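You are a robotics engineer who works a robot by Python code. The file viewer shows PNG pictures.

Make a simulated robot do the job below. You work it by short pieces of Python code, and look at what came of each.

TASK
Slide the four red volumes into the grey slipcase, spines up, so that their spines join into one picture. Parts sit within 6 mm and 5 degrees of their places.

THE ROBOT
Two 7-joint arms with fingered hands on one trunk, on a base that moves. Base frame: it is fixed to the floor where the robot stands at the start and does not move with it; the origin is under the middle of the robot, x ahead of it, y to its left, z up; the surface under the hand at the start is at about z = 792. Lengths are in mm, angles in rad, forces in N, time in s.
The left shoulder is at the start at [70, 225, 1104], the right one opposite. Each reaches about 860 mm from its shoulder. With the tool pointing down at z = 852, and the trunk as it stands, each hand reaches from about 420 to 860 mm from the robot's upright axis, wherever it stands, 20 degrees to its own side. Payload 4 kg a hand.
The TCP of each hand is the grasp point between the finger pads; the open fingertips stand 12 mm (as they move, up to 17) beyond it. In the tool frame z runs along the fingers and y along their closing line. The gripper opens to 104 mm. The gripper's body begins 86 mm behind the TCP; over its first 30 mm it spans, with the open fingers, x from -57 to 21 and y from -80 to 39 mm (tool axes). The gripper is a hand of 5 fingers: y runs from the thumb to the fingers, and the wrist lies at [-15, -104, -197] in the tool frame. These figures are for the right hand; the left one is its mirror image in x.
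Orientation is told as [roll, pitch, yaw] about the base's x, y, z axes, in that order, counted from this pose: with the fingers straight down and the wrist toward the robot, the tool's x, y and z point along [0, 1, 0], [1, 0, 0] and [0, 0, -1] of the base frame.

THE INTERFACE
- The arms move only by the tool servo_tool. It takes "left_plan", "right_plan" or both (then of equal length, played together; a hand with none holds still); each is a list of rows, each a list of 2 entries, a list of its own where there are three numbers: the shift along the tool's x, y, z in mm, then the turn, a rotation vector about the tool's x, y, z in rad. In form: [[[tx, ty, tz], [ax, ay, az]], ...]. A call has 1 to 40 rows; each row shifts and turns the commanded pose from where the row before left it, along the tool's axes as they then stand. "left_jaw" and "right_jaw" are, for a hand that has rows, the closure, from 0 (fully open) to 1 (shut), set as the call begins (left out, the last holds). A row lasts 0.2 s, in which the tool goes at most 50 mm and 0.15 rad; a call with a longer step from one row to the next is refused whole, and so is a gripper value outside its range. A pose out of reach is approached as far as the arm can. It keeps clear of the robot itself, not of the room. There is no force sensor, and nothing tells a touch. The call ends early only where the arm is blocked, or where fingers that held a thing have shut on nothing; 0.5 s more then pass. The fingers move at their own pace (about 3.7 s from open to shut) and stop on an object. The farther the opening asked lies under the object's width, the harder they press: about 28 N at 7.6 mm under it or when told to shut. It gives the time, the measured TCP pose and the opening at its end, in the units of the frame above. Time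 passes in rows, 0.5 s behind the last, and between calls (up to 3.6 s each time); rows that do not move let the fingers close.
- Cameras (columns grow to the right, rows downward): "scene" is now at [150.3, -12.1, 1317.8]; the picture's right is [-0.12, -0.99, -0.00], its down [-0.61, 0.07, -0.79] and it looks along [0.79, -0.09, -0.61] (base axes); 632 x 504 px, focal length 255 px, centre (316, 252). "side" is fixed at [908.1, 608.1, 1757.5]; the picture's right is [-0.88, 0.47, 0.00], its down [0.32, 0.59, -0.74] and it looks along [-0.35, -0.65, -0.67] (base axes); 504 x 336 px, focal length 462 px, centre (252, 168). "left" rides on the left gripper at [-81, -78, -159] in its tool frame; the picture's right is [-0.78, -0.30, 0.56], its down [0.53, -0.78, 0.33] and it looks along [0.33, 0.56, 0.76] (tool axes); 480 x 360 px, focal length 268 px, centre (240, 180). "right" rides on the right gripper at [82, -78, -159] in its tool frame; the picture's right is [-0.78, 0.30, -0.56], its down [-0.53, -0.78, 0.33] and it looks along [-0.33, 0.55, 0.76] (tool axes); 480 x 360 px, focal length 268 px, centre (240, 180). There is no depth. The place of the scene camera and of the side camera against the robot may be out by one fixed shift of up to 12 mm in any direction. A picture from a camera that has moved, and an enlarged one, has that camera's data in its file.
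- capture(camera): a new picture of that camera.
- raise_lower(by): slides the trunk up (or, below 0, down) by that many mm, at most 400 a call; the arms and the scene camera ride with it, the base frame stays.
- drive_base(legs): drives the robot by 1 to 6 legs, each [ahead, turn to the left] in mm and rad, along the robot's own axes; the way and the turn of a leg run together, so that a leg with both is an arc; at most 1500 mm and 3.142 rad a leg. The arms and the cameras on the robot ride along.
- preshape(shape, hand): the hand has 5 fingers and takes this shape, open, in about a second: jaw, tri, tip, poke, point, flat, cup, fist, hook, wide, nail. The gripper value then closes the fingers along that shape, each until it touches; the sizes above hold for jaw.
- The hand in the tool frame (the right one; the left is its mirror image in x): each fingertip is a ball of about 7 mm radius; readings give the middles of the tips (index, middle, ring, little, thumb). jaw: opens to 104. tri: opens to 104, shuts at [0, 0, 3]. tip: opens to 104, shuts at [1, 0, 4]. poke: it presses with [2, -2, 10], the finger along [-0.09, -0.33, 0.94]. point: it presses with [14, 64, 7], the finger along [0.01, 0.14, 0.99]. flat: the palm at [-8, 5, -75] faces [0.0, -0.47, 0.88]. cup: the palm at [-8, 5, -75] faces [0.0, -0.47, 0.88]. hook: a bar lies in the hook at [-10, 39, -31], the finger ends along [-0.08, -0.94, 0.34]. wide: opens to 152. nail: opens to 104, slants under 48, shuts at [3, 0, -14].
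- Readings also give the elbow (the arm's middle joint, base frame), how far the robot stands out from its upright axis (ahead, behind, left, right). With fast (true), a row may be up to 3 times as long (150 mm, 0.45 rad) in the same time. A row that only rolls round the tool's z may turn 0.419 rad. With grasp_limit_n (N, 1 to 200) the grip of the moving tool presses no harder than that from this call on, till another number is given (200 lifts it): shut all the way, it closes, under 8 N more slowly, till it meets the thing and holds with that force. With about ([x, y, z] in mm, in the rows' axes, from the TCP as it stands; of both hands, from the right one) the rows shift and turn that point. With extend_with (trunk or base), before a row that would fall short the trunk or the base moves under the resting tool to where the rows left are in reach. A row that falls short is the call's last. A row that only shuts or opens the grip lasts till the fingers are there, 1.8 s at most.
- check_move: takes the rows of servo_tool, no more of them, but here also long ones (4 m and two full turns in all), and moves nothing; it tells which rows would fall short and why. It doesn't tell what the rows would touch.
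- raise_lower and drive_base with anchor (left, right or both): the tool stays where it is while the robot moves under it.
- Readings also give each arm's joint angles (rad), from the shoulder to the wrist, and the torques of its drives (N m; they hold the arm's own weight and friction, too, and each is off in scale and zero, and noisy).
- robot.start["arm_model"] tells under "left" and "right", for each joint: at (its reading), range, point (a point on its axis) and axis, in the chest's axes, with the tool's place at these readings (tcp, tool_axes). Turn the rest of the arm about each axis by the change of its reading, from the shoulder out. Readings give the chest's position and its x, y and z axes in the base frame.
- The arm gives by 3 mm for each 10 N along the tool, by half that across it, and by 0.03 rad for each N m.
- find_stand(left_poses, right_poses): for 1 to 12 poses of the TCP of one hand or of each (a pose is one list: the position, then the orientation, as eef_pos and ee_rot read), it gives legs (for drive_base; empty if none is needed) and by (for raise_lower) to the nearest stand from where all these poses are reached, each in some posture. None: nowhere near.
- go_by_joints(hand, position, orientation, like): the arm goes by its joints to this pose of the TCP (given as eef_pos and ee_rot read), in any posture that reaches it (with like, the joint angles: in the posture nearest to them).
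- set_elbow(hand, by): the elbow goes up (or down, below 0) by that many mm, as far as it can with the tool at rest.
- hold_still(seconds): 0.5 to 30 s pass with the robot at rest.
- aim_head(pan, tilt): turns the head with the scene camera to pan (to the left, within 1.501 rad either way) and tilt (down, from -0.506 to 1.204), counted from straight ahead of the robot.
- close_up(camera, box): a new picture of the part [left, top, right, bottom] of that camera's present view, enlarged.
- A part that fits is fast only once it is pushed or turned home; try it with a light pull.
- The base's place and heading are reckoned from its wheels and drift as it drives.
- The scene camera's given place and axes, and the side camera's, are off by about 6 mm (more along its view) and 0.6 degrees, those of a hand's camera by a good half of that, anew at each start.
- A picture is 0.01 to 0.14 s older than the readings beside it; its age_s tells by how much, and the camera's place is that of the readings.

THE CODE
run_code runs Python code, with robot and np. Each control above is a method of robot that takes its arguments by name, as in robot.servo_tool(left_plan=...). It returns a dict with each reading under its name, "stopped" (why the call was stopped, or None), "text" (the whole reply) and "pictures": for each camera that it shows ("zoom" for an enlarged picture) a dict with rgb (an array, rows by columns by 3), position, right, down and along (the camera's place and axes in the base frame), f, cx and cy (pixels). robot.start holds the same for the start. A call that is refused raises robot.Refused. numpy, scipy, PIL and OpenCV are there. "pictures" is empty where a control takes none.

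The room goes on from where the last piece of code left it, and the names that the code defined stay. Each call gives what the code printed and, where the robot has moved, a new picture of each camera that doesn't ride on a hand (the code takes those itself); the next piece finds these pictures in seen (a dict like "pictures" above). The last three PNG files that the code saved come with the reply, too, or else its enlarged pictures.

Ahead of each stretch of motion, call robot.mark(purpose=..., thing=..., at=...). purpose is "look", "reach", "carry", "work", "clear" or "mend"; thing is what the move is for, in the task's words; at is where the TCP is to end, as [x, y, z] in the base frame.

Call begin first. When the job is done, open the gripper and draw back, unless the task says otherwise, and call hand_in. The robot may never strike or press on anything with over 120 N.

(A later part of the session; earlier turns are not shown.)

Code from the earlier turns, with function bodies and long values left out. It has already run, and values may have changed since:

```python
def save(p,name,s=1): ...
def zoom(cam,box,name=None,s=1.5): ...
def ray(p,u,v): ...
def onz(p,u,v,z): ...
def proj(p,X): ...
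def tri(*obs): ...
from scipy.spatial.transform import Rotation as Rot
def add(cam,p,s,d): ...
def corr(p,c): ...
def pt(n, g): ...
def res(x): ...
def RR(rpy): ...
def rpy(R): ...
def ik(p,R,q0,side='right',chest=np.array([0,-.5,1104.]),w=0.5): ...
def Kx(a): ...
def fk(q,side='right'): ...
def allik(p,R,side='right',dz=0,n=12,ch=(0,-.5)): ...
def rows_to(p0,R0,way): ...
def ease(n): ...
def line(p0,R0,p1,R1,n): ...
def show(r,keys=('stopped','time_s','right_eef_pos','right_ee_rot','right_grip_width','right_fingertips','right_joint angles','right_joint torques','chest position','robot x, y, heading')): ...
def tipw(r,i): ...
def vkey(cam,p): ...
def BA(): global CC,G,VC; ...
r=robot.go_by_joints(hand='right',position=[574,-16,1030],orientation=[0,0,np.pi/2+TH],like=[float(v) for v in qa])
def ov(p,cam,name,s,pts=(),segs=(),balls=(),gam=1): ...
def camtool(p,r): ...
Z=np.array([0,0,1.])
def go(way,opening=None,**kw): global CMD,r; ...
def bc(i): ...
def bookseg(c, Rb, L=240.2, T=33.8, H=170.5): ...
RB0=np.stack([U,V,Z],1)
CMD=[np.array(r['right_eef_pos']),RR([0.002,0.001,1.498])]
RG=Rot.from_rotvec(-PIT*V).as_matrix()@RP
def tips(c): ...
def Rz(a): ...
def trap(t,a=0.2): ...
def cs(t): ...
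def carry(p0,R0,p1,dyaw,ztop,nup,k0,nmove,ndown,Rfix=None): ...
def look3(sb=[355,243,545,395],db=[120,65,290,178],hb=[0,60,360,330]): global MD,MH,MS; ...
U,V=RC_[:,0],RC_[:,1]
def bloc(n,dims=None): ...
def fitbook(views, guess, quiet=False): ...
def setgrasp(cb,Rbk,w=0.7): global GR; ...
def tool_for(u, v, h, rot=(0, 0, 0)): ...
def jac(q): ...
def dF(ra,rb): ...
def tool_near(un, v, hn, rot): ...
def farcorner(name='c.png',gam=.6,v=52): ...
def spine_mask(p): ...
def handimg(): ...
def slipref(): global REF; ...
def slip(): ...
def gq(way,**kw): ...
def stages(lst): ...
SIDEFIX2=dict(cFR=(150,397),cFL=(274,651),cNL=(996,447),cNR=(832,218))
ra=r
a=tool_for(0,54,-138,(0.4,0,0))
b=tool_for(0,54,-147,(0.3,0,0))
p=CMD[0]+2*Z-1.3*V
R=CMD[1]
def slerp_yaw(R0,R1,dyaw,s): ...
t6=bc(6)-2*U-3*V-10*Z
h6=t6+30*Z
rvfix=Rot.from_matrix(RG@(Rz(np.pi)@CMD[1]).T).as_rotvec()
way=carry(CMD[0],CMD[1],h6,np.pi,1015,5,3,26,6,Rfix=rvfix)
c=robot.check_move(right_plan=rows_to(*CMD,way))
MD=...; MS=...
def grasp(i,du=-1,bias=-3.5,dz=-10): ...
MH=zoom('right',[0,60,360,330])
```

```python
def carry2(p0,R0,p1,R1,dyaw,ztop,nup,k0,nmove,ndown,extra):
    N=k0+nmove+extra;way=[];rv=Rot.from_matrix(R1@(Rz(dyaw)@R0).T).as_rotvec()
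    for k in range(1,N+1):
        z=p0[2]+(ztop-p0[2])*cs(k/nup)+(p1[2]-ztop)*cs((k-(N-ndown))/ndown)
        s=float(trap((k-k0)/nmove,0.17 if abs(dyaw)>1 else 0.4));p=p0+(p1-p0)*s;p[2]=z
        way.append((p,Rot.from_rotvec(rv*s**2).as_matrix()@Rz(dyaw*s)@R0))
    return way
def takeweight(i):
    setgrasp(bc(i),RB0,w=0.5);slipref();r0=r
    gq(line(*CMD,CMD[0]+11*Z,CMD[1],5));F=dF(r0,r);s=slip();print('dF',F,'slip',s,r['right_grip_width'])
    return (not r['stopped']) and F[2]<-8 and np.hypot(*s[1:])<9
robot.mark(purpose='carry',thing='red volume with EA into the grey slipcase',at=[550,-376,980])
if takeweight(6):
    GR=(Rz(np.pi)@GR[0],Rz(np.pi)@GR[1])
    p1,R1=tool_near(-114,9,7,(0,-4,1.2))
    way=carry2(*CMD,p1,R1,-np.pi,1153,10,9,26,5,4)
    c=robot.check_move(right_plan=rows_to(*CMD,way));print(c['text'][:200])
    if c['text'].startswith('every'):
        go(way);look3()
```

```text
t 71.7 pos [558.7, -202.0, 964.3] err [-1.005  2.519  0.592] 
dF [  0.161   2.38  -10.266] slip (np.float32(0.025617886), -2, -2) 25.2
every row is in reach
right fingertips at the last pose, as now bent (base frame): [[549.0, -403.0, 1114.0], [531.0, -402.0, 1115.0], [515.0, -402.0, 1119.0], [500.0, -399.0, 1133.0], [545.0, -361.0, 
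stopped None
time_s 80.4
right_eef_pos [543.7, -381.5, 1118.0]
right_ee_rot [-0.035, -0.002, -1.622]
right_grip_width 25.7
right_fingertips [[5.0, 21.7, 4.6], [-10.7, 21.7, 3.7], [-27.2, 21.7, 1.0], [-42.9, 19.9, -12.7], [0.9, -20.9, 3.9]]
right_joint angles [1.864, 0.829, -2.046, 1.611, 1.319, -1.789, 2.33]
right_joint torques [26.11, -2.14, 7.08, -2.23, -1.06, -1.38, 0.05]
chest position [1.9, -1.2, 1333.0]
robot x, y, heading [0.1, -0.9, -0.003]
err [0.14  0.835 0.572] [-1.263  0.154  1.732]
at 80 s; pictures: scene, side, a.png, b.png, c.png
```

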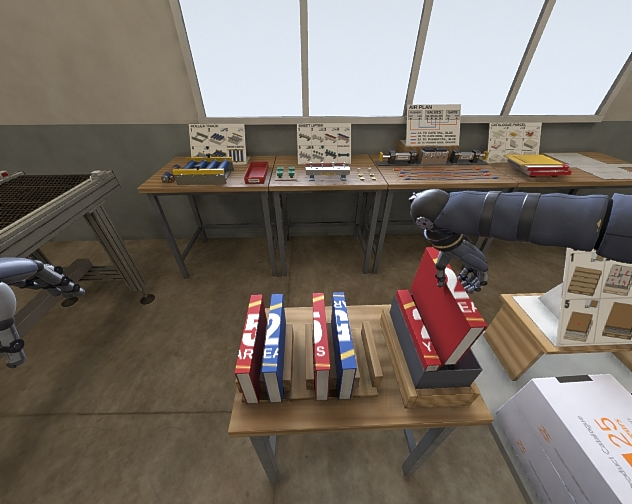

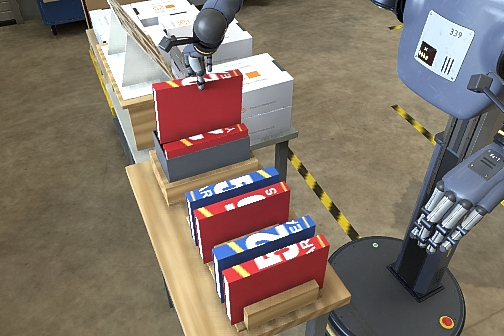

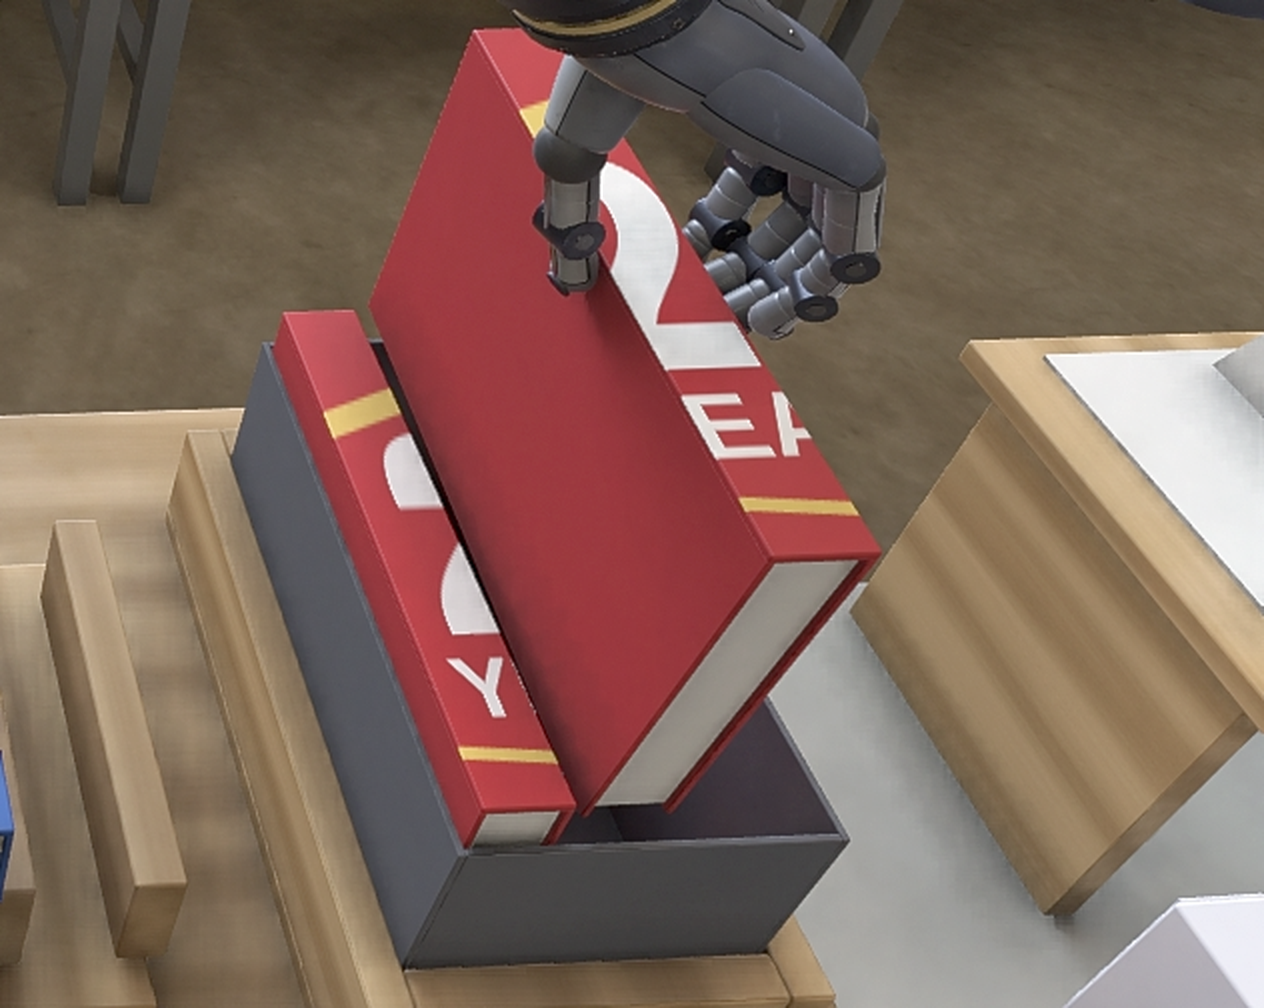

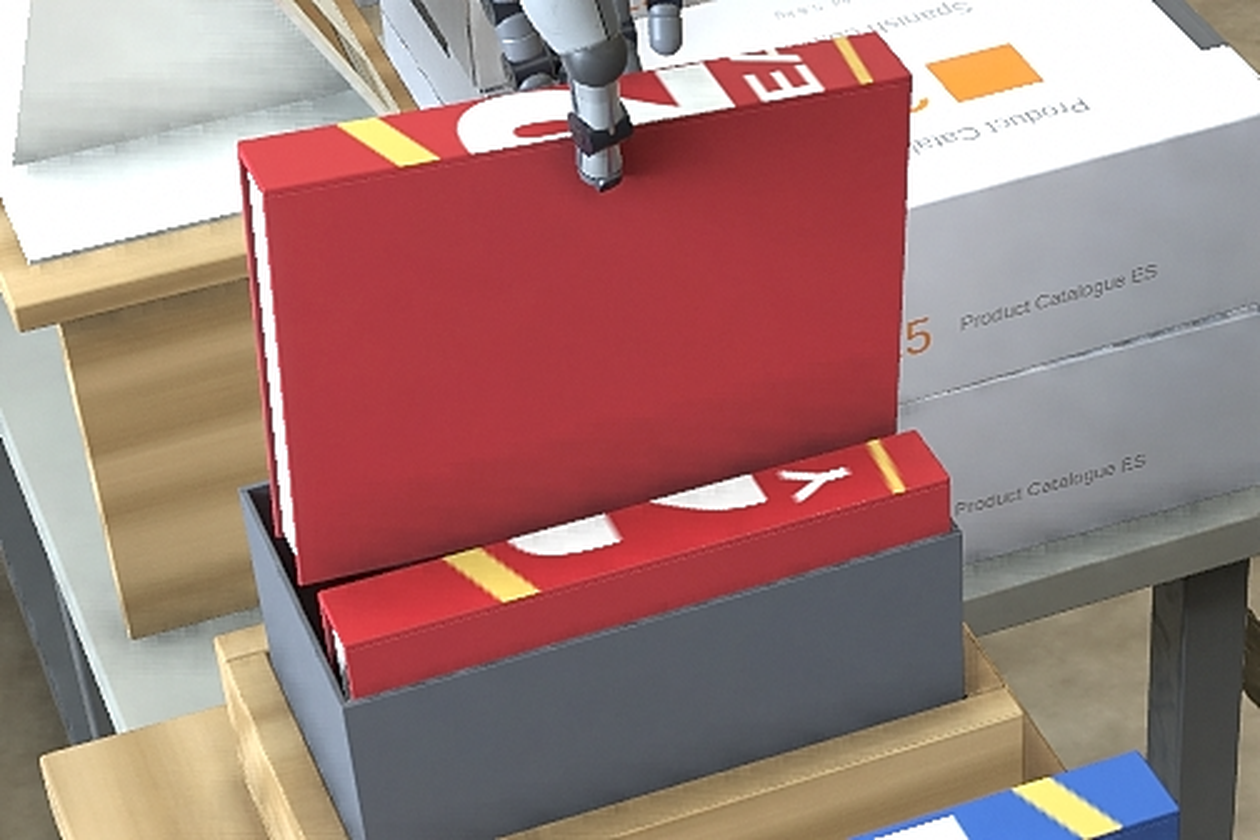

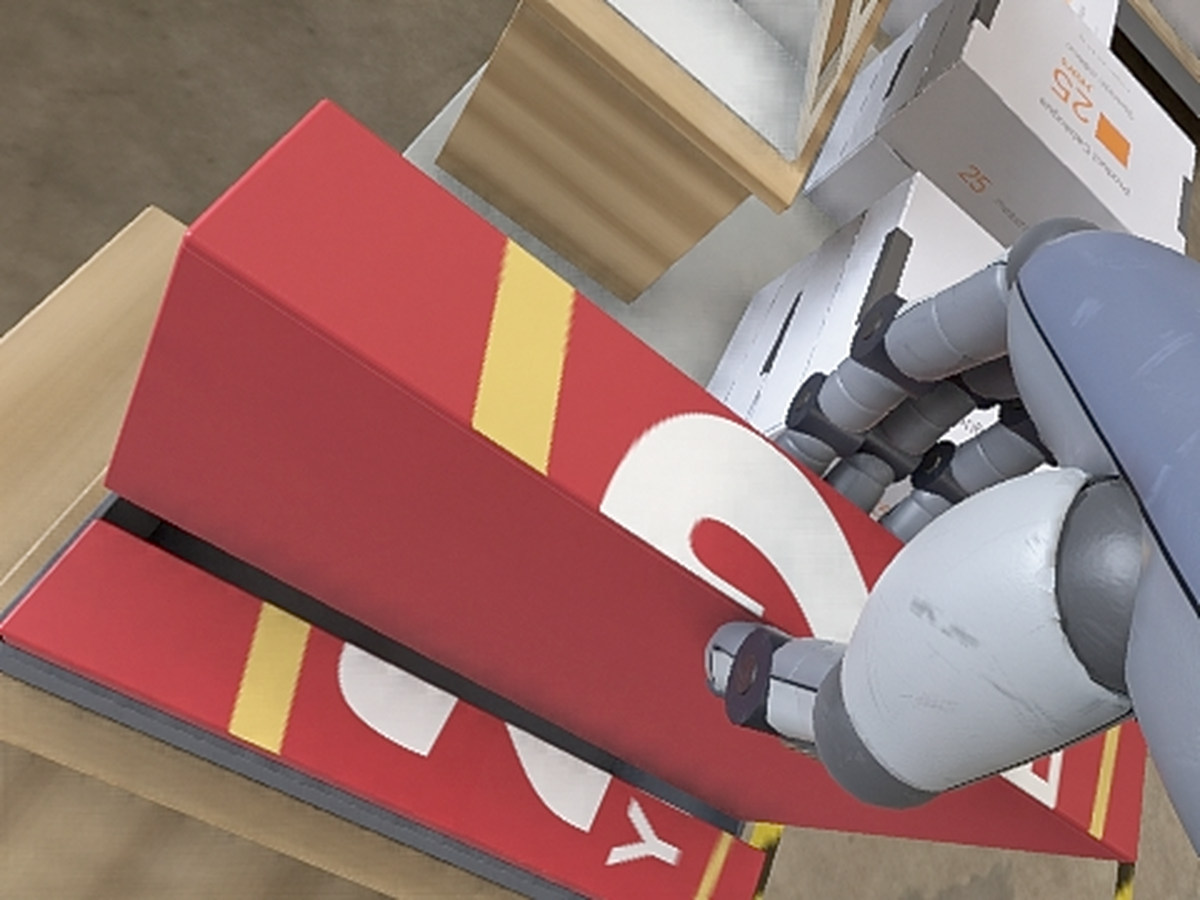

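```python
FIX={}
_pt0=pt
def pt(n,g):
    return FIX[n] if n[0]=='p' else _pt0(n,g)
def fix(k,c,Rb):
    for n in ('FL','FR','NL','NR'): FIX[f'p{k}{n}']=c+Rb@bloc(n)
SIDEFIX=dict(cFR=(238,487),cFL=(343,706),cNL=(963,532))
SCF=dict(cFL=(262,343),cNL=(458,857),cNR=(850,839))
c1,R1b=fitbook([('scene',MS,2,dict(FL=(283,313),FR=(356,310),NL=(482,812),NR=(576,807),**SCF)),
('side',MD,2.5,dict(FR=(318,592),FL=(346,644),NR=(915,429),NL=(951,477),**SIDEFIX))],[0,50,30]);fix(1,c1,R1b)
cb,Rbk=fitbook([('scene',MS,2,dict(FL=(473,31),FLb=(368,303),NL=(772,558),NR=(883,554),NLb=(579,817),NRb=(673,813),**SCF)),
('side',MD,2.5,dict(FR=(237,143),FL=(265,193),NR=(878,31),NL=(912,74),FLb=(299,586),FRb=(274,538),**SIDEFIX)),
('right',MH,2.5,dict(FR=(326,98),FL=(182,235),FLb=(104,485),NL=(1135,863),p1FR=(99,517),p1NR=(769,853),p1FL=(-3,633)))],[0,10,180])
```

```text
rms 0.61 max 1.33 top centre [-1.123 52.144 25.45 ] [0.256 0.343 0.42 ] rot deg [-0.201 -0.084 -0.063] [0.831 0.142 0.119] dims [240.329  33.812 170.623]
FLb [ 119.3   68.3 -145.1]
FRb [ 119.3   34.5 -144.9]
NLb [-121.    68.6 -145.4]
NRb [-121.1   34.8 -145.3]
FL [119.1  68.9  25.6]
FR [119.   35.1  25.7]
NL [-121.3   69.2   25.2]
NR [-121.3   35.4   25.3]
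rms 0.92 max 2.56 top centre [ -6.979   9.739 185.097] [0.189 0.28  0.302] rot deg [-0.166 -3.809  0.217] [0.108 0.07  0.075] dims [240.497  33.714 170.411]
FLb [124.3  26.6  23. ]
FRb [124.4  -7.1  23.1]
NLb [-115.7   25.7    7. ]
NRb [-115.6   -8.1    7.1]
FL [112.9  27.1 193. ]
FR [113.1  -6.7 193.1]
NL [-127.    26.1  177.1]
NR [-126.9   -7.6  177.2]
at 80 s; pictures: none, as the robot has not moved
```

```python
def enter(v,u0=-115.5):
    a=tool_near(u0,v,-5,(0,-4,0));b=tool_near(-122.3,v,-9,(0,-4,0));c=tool_near(-122.8,v,-14,(0,-1.2,0))
    pts=[(CMD[0],CMD[1]),a,b,c];ns=[3,3,5];way=[]
    for (p0,R0),(p1,R1),n in zip(pts[:-1],pts[1:],ns):
        rv=Rot.from_matrix(R1@R0.T).as_rotvec()
        way+=[(p0+(p1-p0)*s,Rot.from_rotvec(rv*s).as_matrix()@R0) for s in np.arange(1,n+1)/n]
    return way
setgrasp(cb,Rbk,w=1);slipref();ra=r
gq(enter(12));print(dF(ra,r),slip())
look3()
```

```text
t 82.9 pos [543.6, -379.2, 1092.3] err [-0.388  0.883  0.997] 
[ 0.743 -0.077 -0.205] (np.float32(0.021412097), 0, -1)
at 83 s; pictures: scene, side, a.png, b.png, c.png
```

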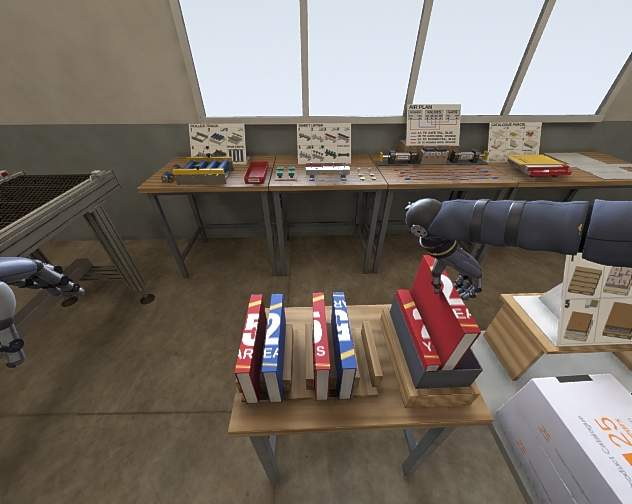

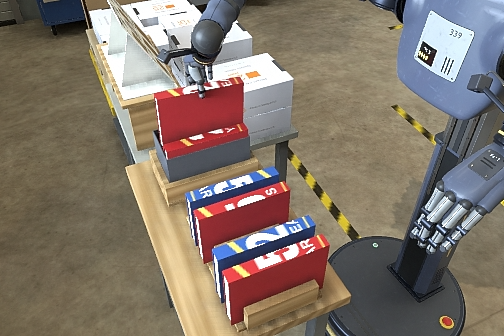

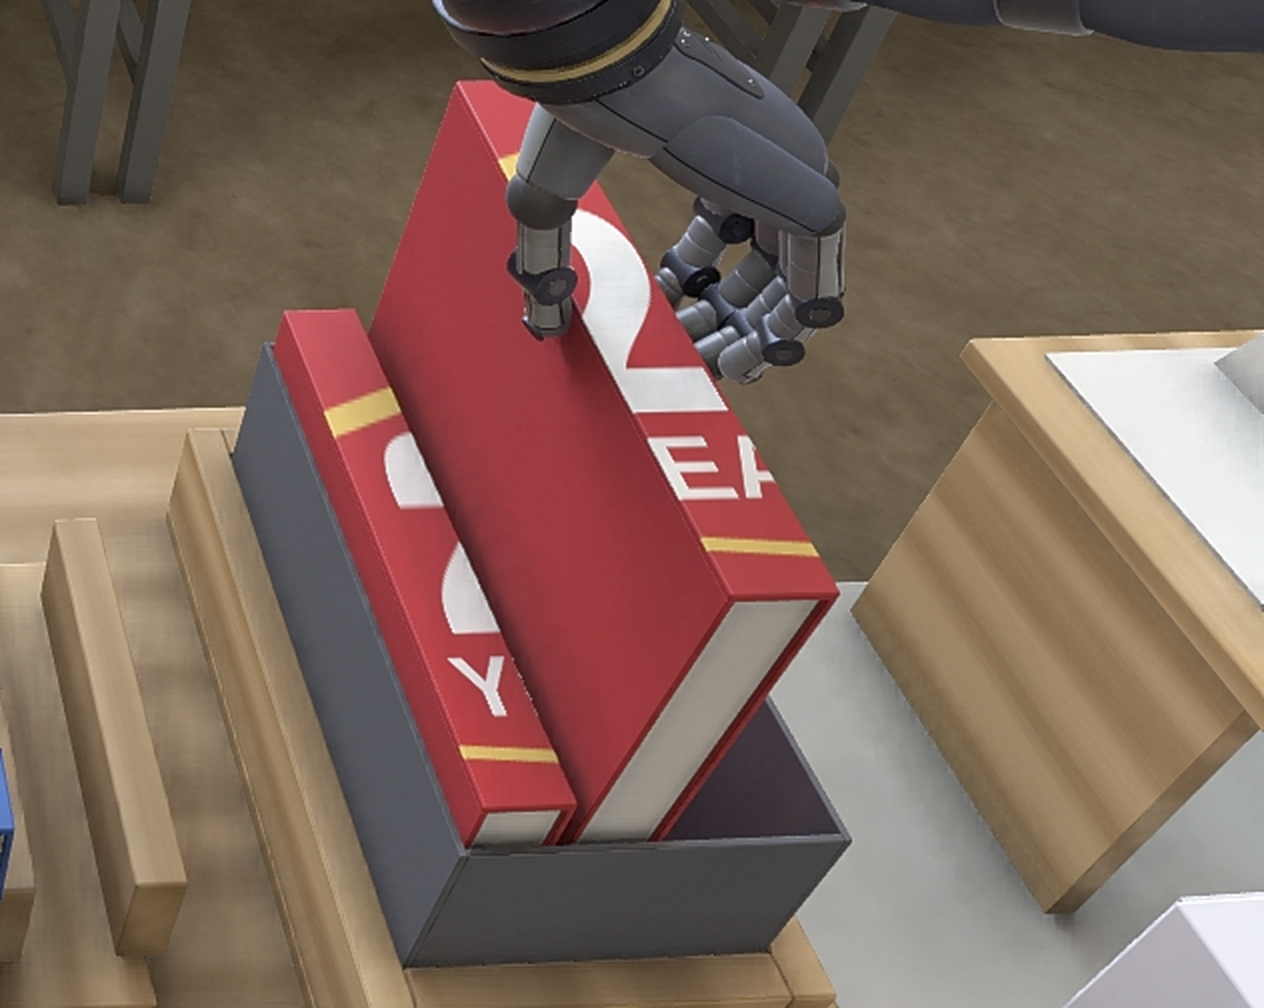

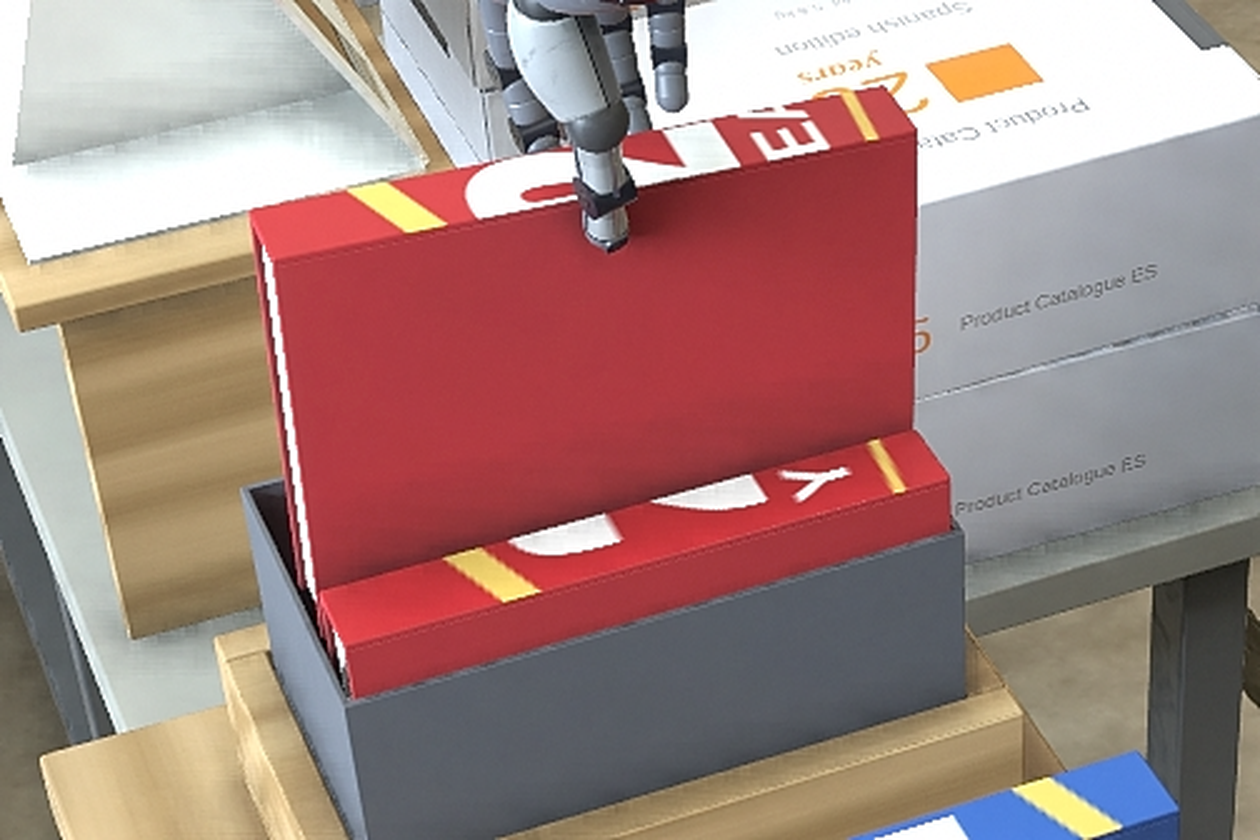

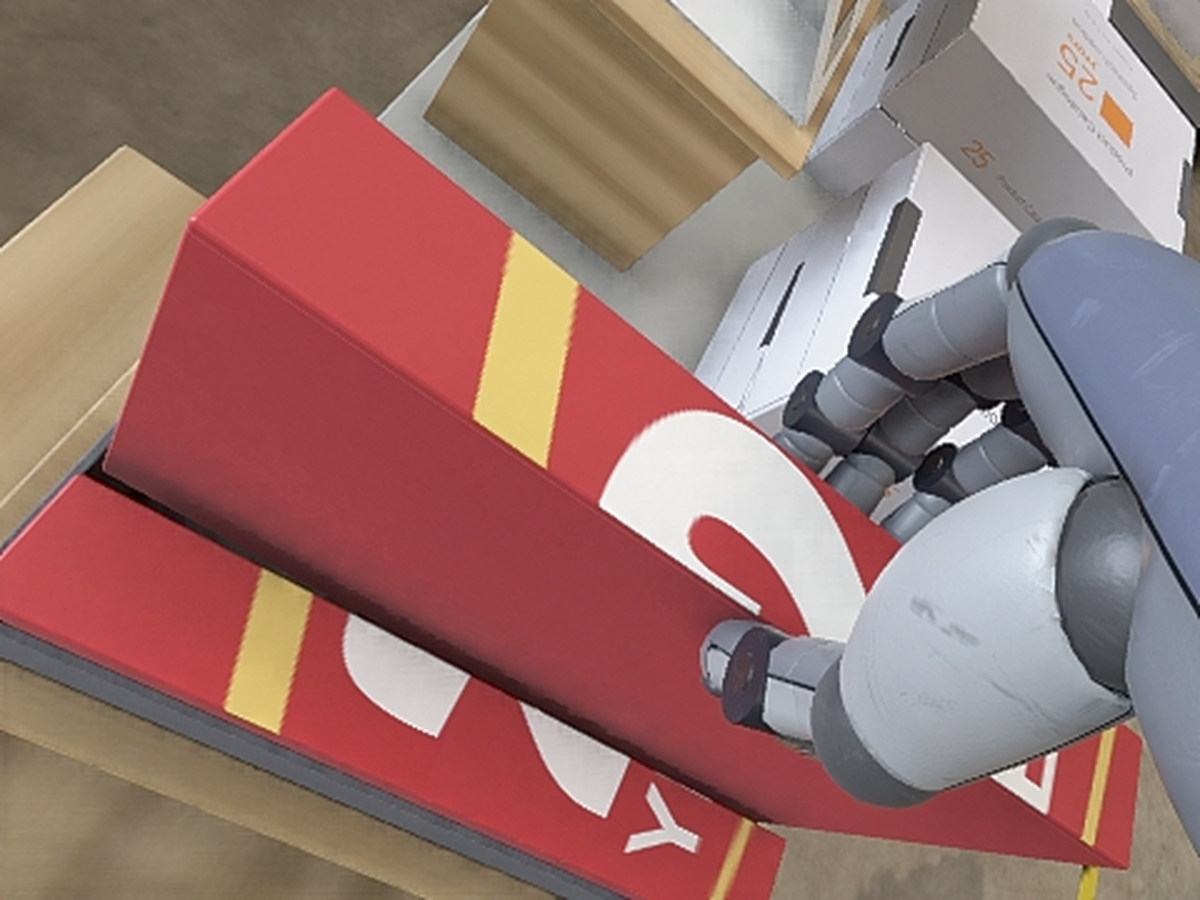

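```python
SIDEFIX=dict(cFR=(240,486),cFL=(345,705),cNL=(965,531))
SCF=dict(cFL=(263,342),cNL=(460,857),cNR=(852,840))
cb,Rbk=fitbook([('scene',MS,2,dict(FL=(456,81),NL=(731,598),NR=(840,594),**SCF)),
('side',MD,2.5,dict(FR=(248,211),FL=(274,261),NR=(883,86),NL=(917,129),**SIDEFIX)),
('right',MH,2.5,dict(FR=(334,86),FL=(187,223),FLb=(103,470),NL=(1128,870),NR=(1143,738),p1FR=(80,473),p1NR=(787,840)))],[0,10,180])
a=zoom('right',[0,170,80,230]);ov(a,'right','c.png',2,gam=.5)
```

```text
rms 0.69 max 2.04 top centre [ -6.362  12.541 161.192] [0.19  0.281 0.315] rot deg [-0.599 -1.861 -0.988] [0.167 0.093 0.092] dims [240.228  33.579 170.669]
FLb [119.5  25.4  -5.6]
FRb [118.9  -8.1  -5.3]
NLb [-120.6   29.5  -13.5]
NRb [-121.2   -4.   -13.1]
FL [114.   27.3 164.9]
FR [113.4  -6.3 165.3]
NL [-126.1   31.4  157.1]
NR [-126.7   -2.2  157.5]
at 83 s; pictures: c.png
```

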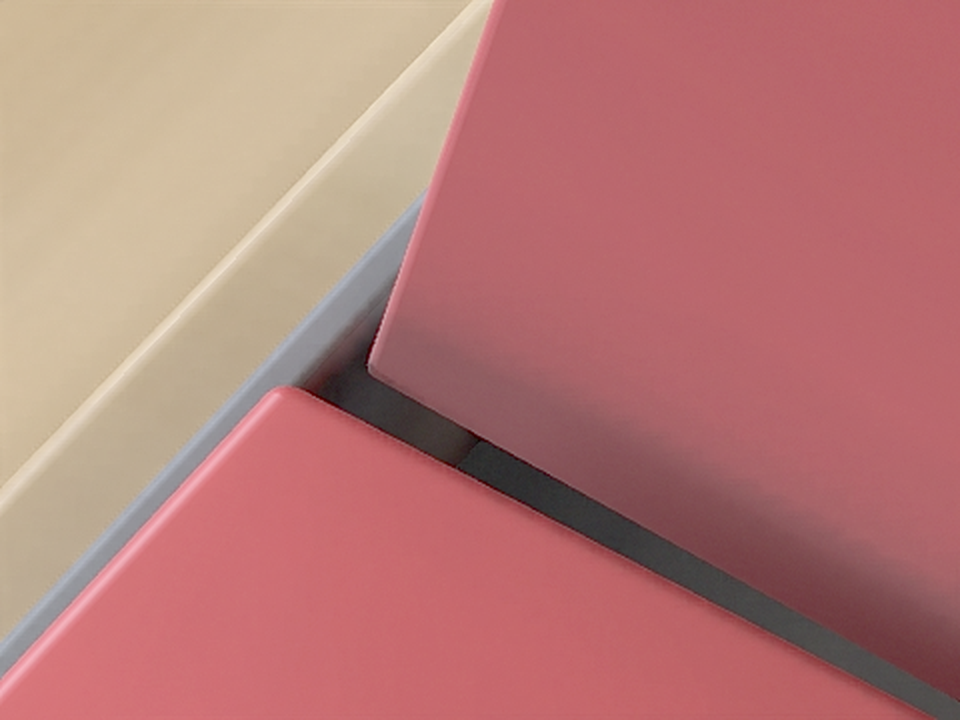

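```python
def blend(GA,GB,w):
    return (GA[0]*(1-w)+GB[0]*w,Rot.from_rotvec(w*Rot.from_matrix(GB[1]@GA[1].T).as_rotvec()).as_matrix()@GA[1])
GA=GR;setgrasp(cb,Rbk,w=1);GR=blend(GA,GR,0.6)
ok=stages([(tool_for(-0.7,14,-40,(0,-.2,0)),5),(tool_for(-0.5,17.3,-116),9)])
print([tipw(r,i)[2].round(1) for i in range(5)],c1[2])
look3(sb=[365,275,525,403],db=[135,85,280,182])
```

```text
t 84.3 pos [548.6, -377.6, 1062.5] err [-0.876  1.112  0.983] 
   dF [0.029 1.04  0.784] slip px (np.float32(0.01918079), 0, 0)
t 86.4 pos [550.2, -374.4, 986.2] err [0.317 1.034 0.691] 
   dF [0.202 1.187 0.643] slip px (np.float32(0.018384686), 0, 0)
[np.float64(980.8), np.float64(984.3), np.float64(989.7), np.float64(1003.2), np.float64(983.3)] 966.6607722943794
at 86 s; pictures: scene, side, a.png, b.png, c.png
```

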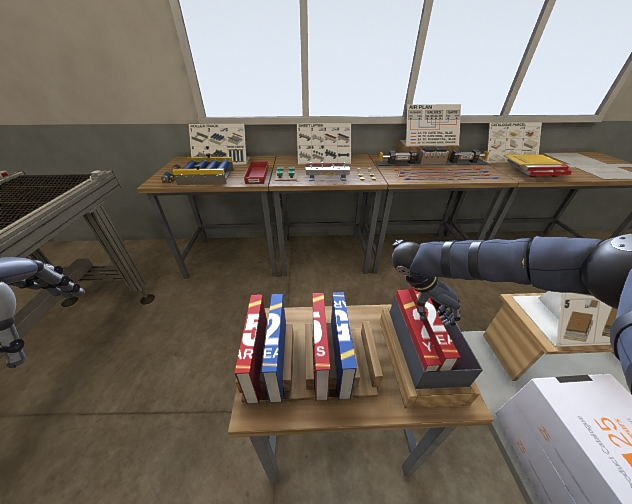

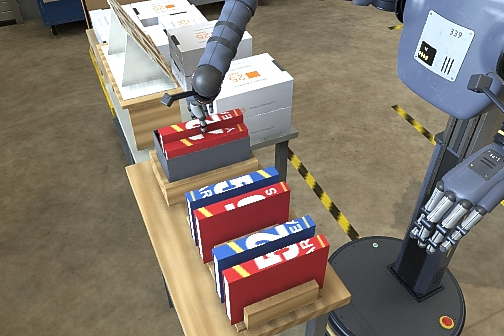

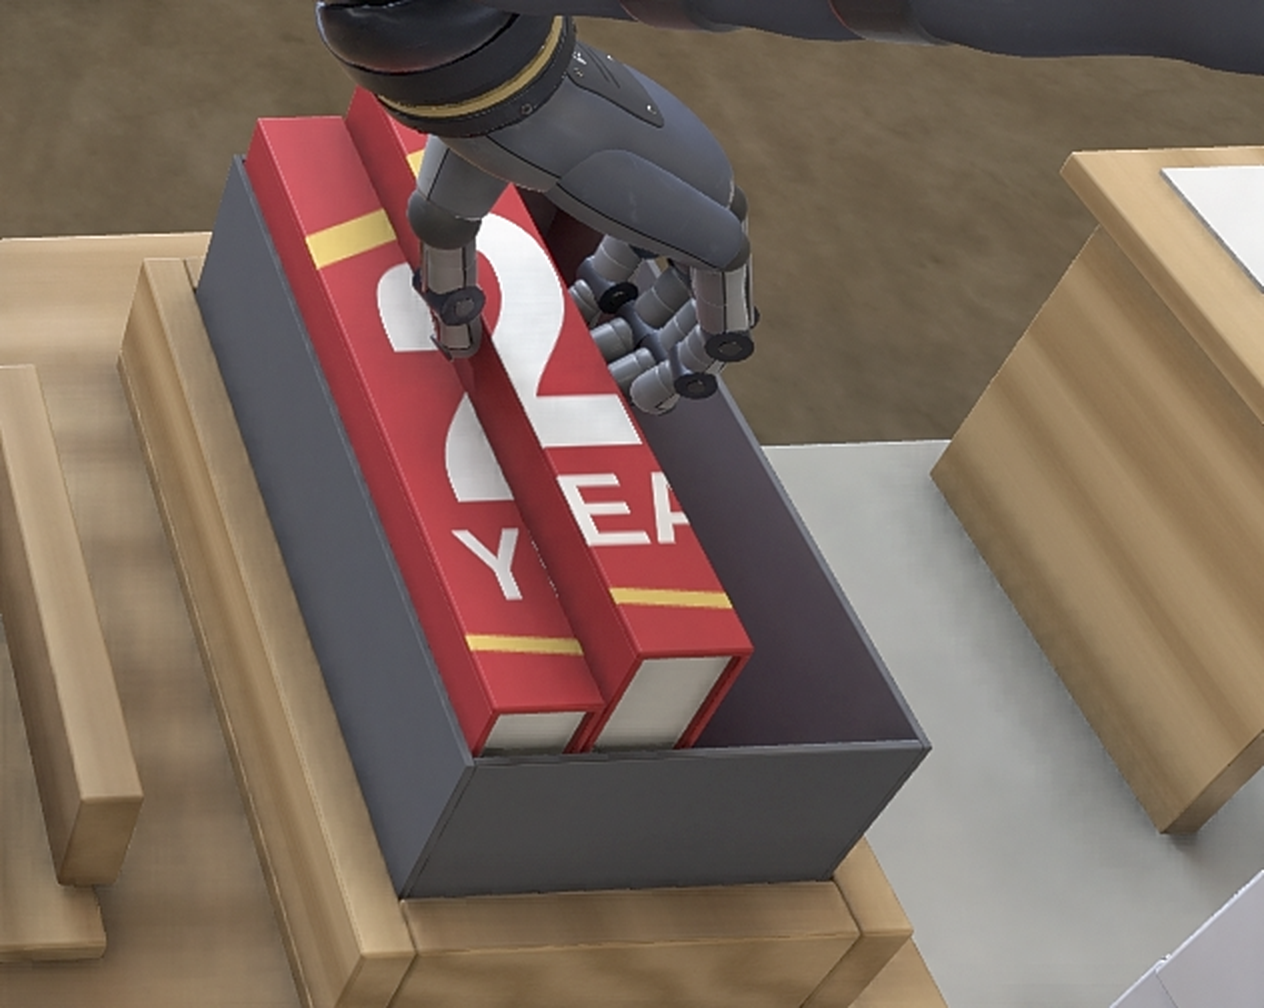

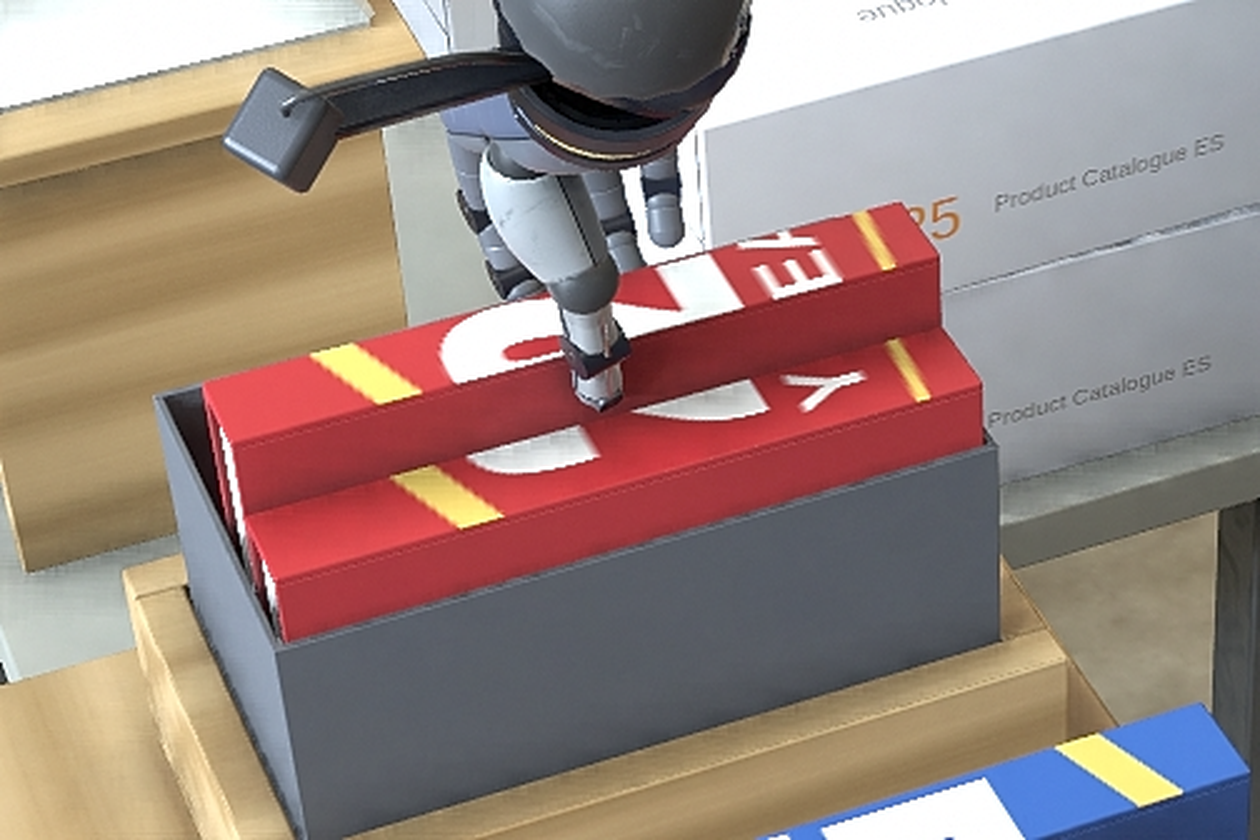

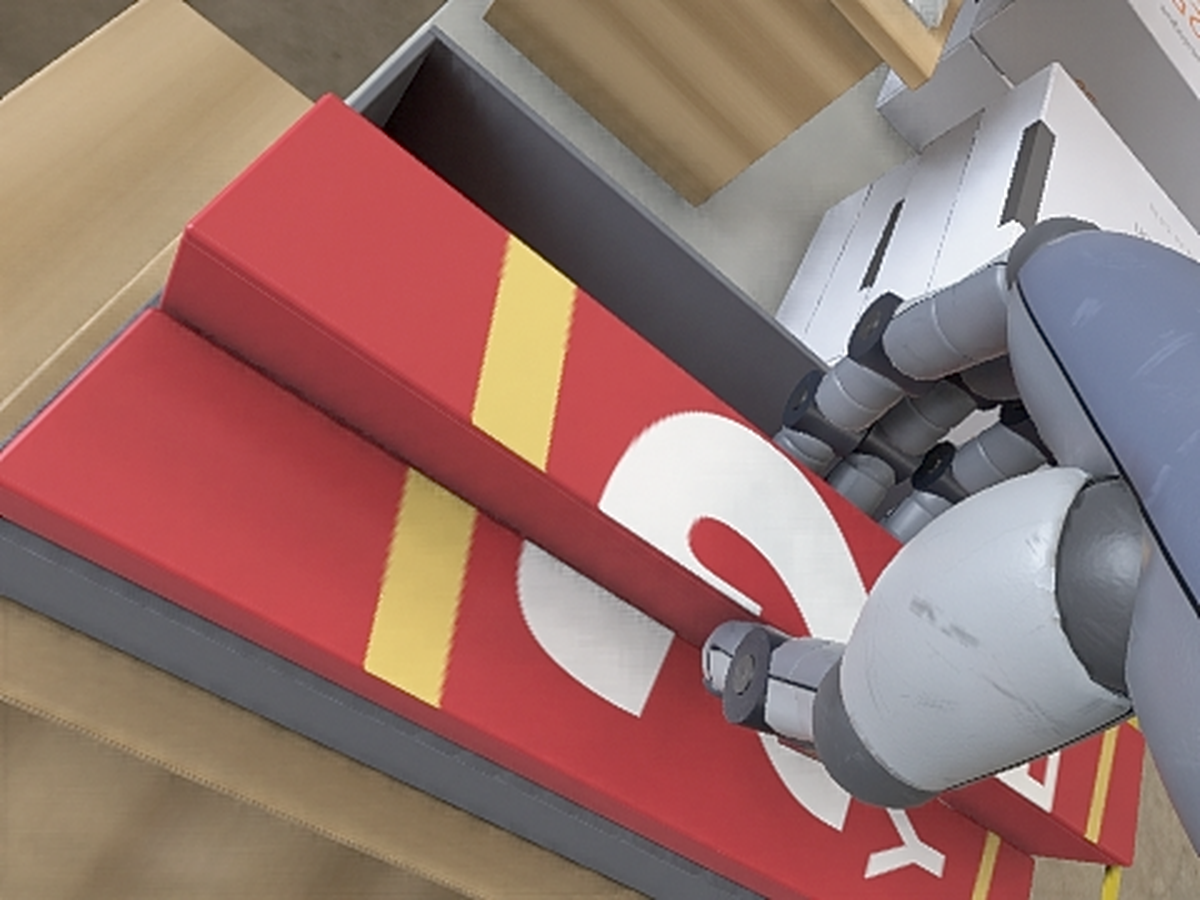

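```python
SIDEFIX2=dict(cFR=(153,396),cFL=(276,651),cNL=(999,447))
cb,Rbk=fitbook([('scene',MS,2,dict(NL=(639,655),NR=(754,651),cFL=(233,156),cNL=(468,767),cNR=(932,746),p1FL=(257,119))),
('side',MD,2.5,dict(FR=(201,384),FL=(235,444),NR=(901,201),NL=(940,253),**SIDEFIX2)),
('right',MH,2.5,dict(FR=(331,93),FL=(184,230),NL=(1131,866),NR=(1146,735),p1FR=(152,305),p1NR=(1034,857),cFR=(434,27)))],[0,18,55])
ra=r
gq(line(*CMD,*tool_for(-0.5,18.6,-123.3,(0.7,0,0)),4));print(dF(ra,r),slip(),tipw(r,4))
robot.mark(purpose='clear',thing='red volume with EA',at=[float(v) for v in CMD[0]+35*Z])
gq([tuple(CMD)]*3,opening=43);print(r['right_grip_width'])
look3(sb=[365,275,525,403],db=[135,85,280,182])
```

```text
rms 1.02 max 2.81 top centre [-1.104 17.221 54.111] [0.143 0.258 0.353] rot deg [-0.362  0.288 -0.288] [0.549 0.144 0.113] dims [240.175  33.802 170.623]
FLb [ 118.2   32.4 -117.2]
FRb [ 118.    -1.4 -117. ]
NLb [-122.    33.7 -116. ]
NRb [-122.1   -0.2 -115.8]
FL [119.1  33.5  53.4]
FR [118.9  -0.3  53.6]
NL [-121.1   34.7   54.6]
NR [-121.3    0.9   54.8]
t 87.6 pos [547.9, -375.2, 978.3] err [-2.088 -1.189  0.068] 
[-0.13  -1.073  1.108] (np.float32(0.017730933), -1, 1) [ 548.901 -353.773  975.55 ]
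t 89.6 pos [550.9, -374.7, 980.0] err [ 0.912 -0.689  1.768] 
43.0
at 90 s; pictures: scene, side, a.png, b.png, c.png
```

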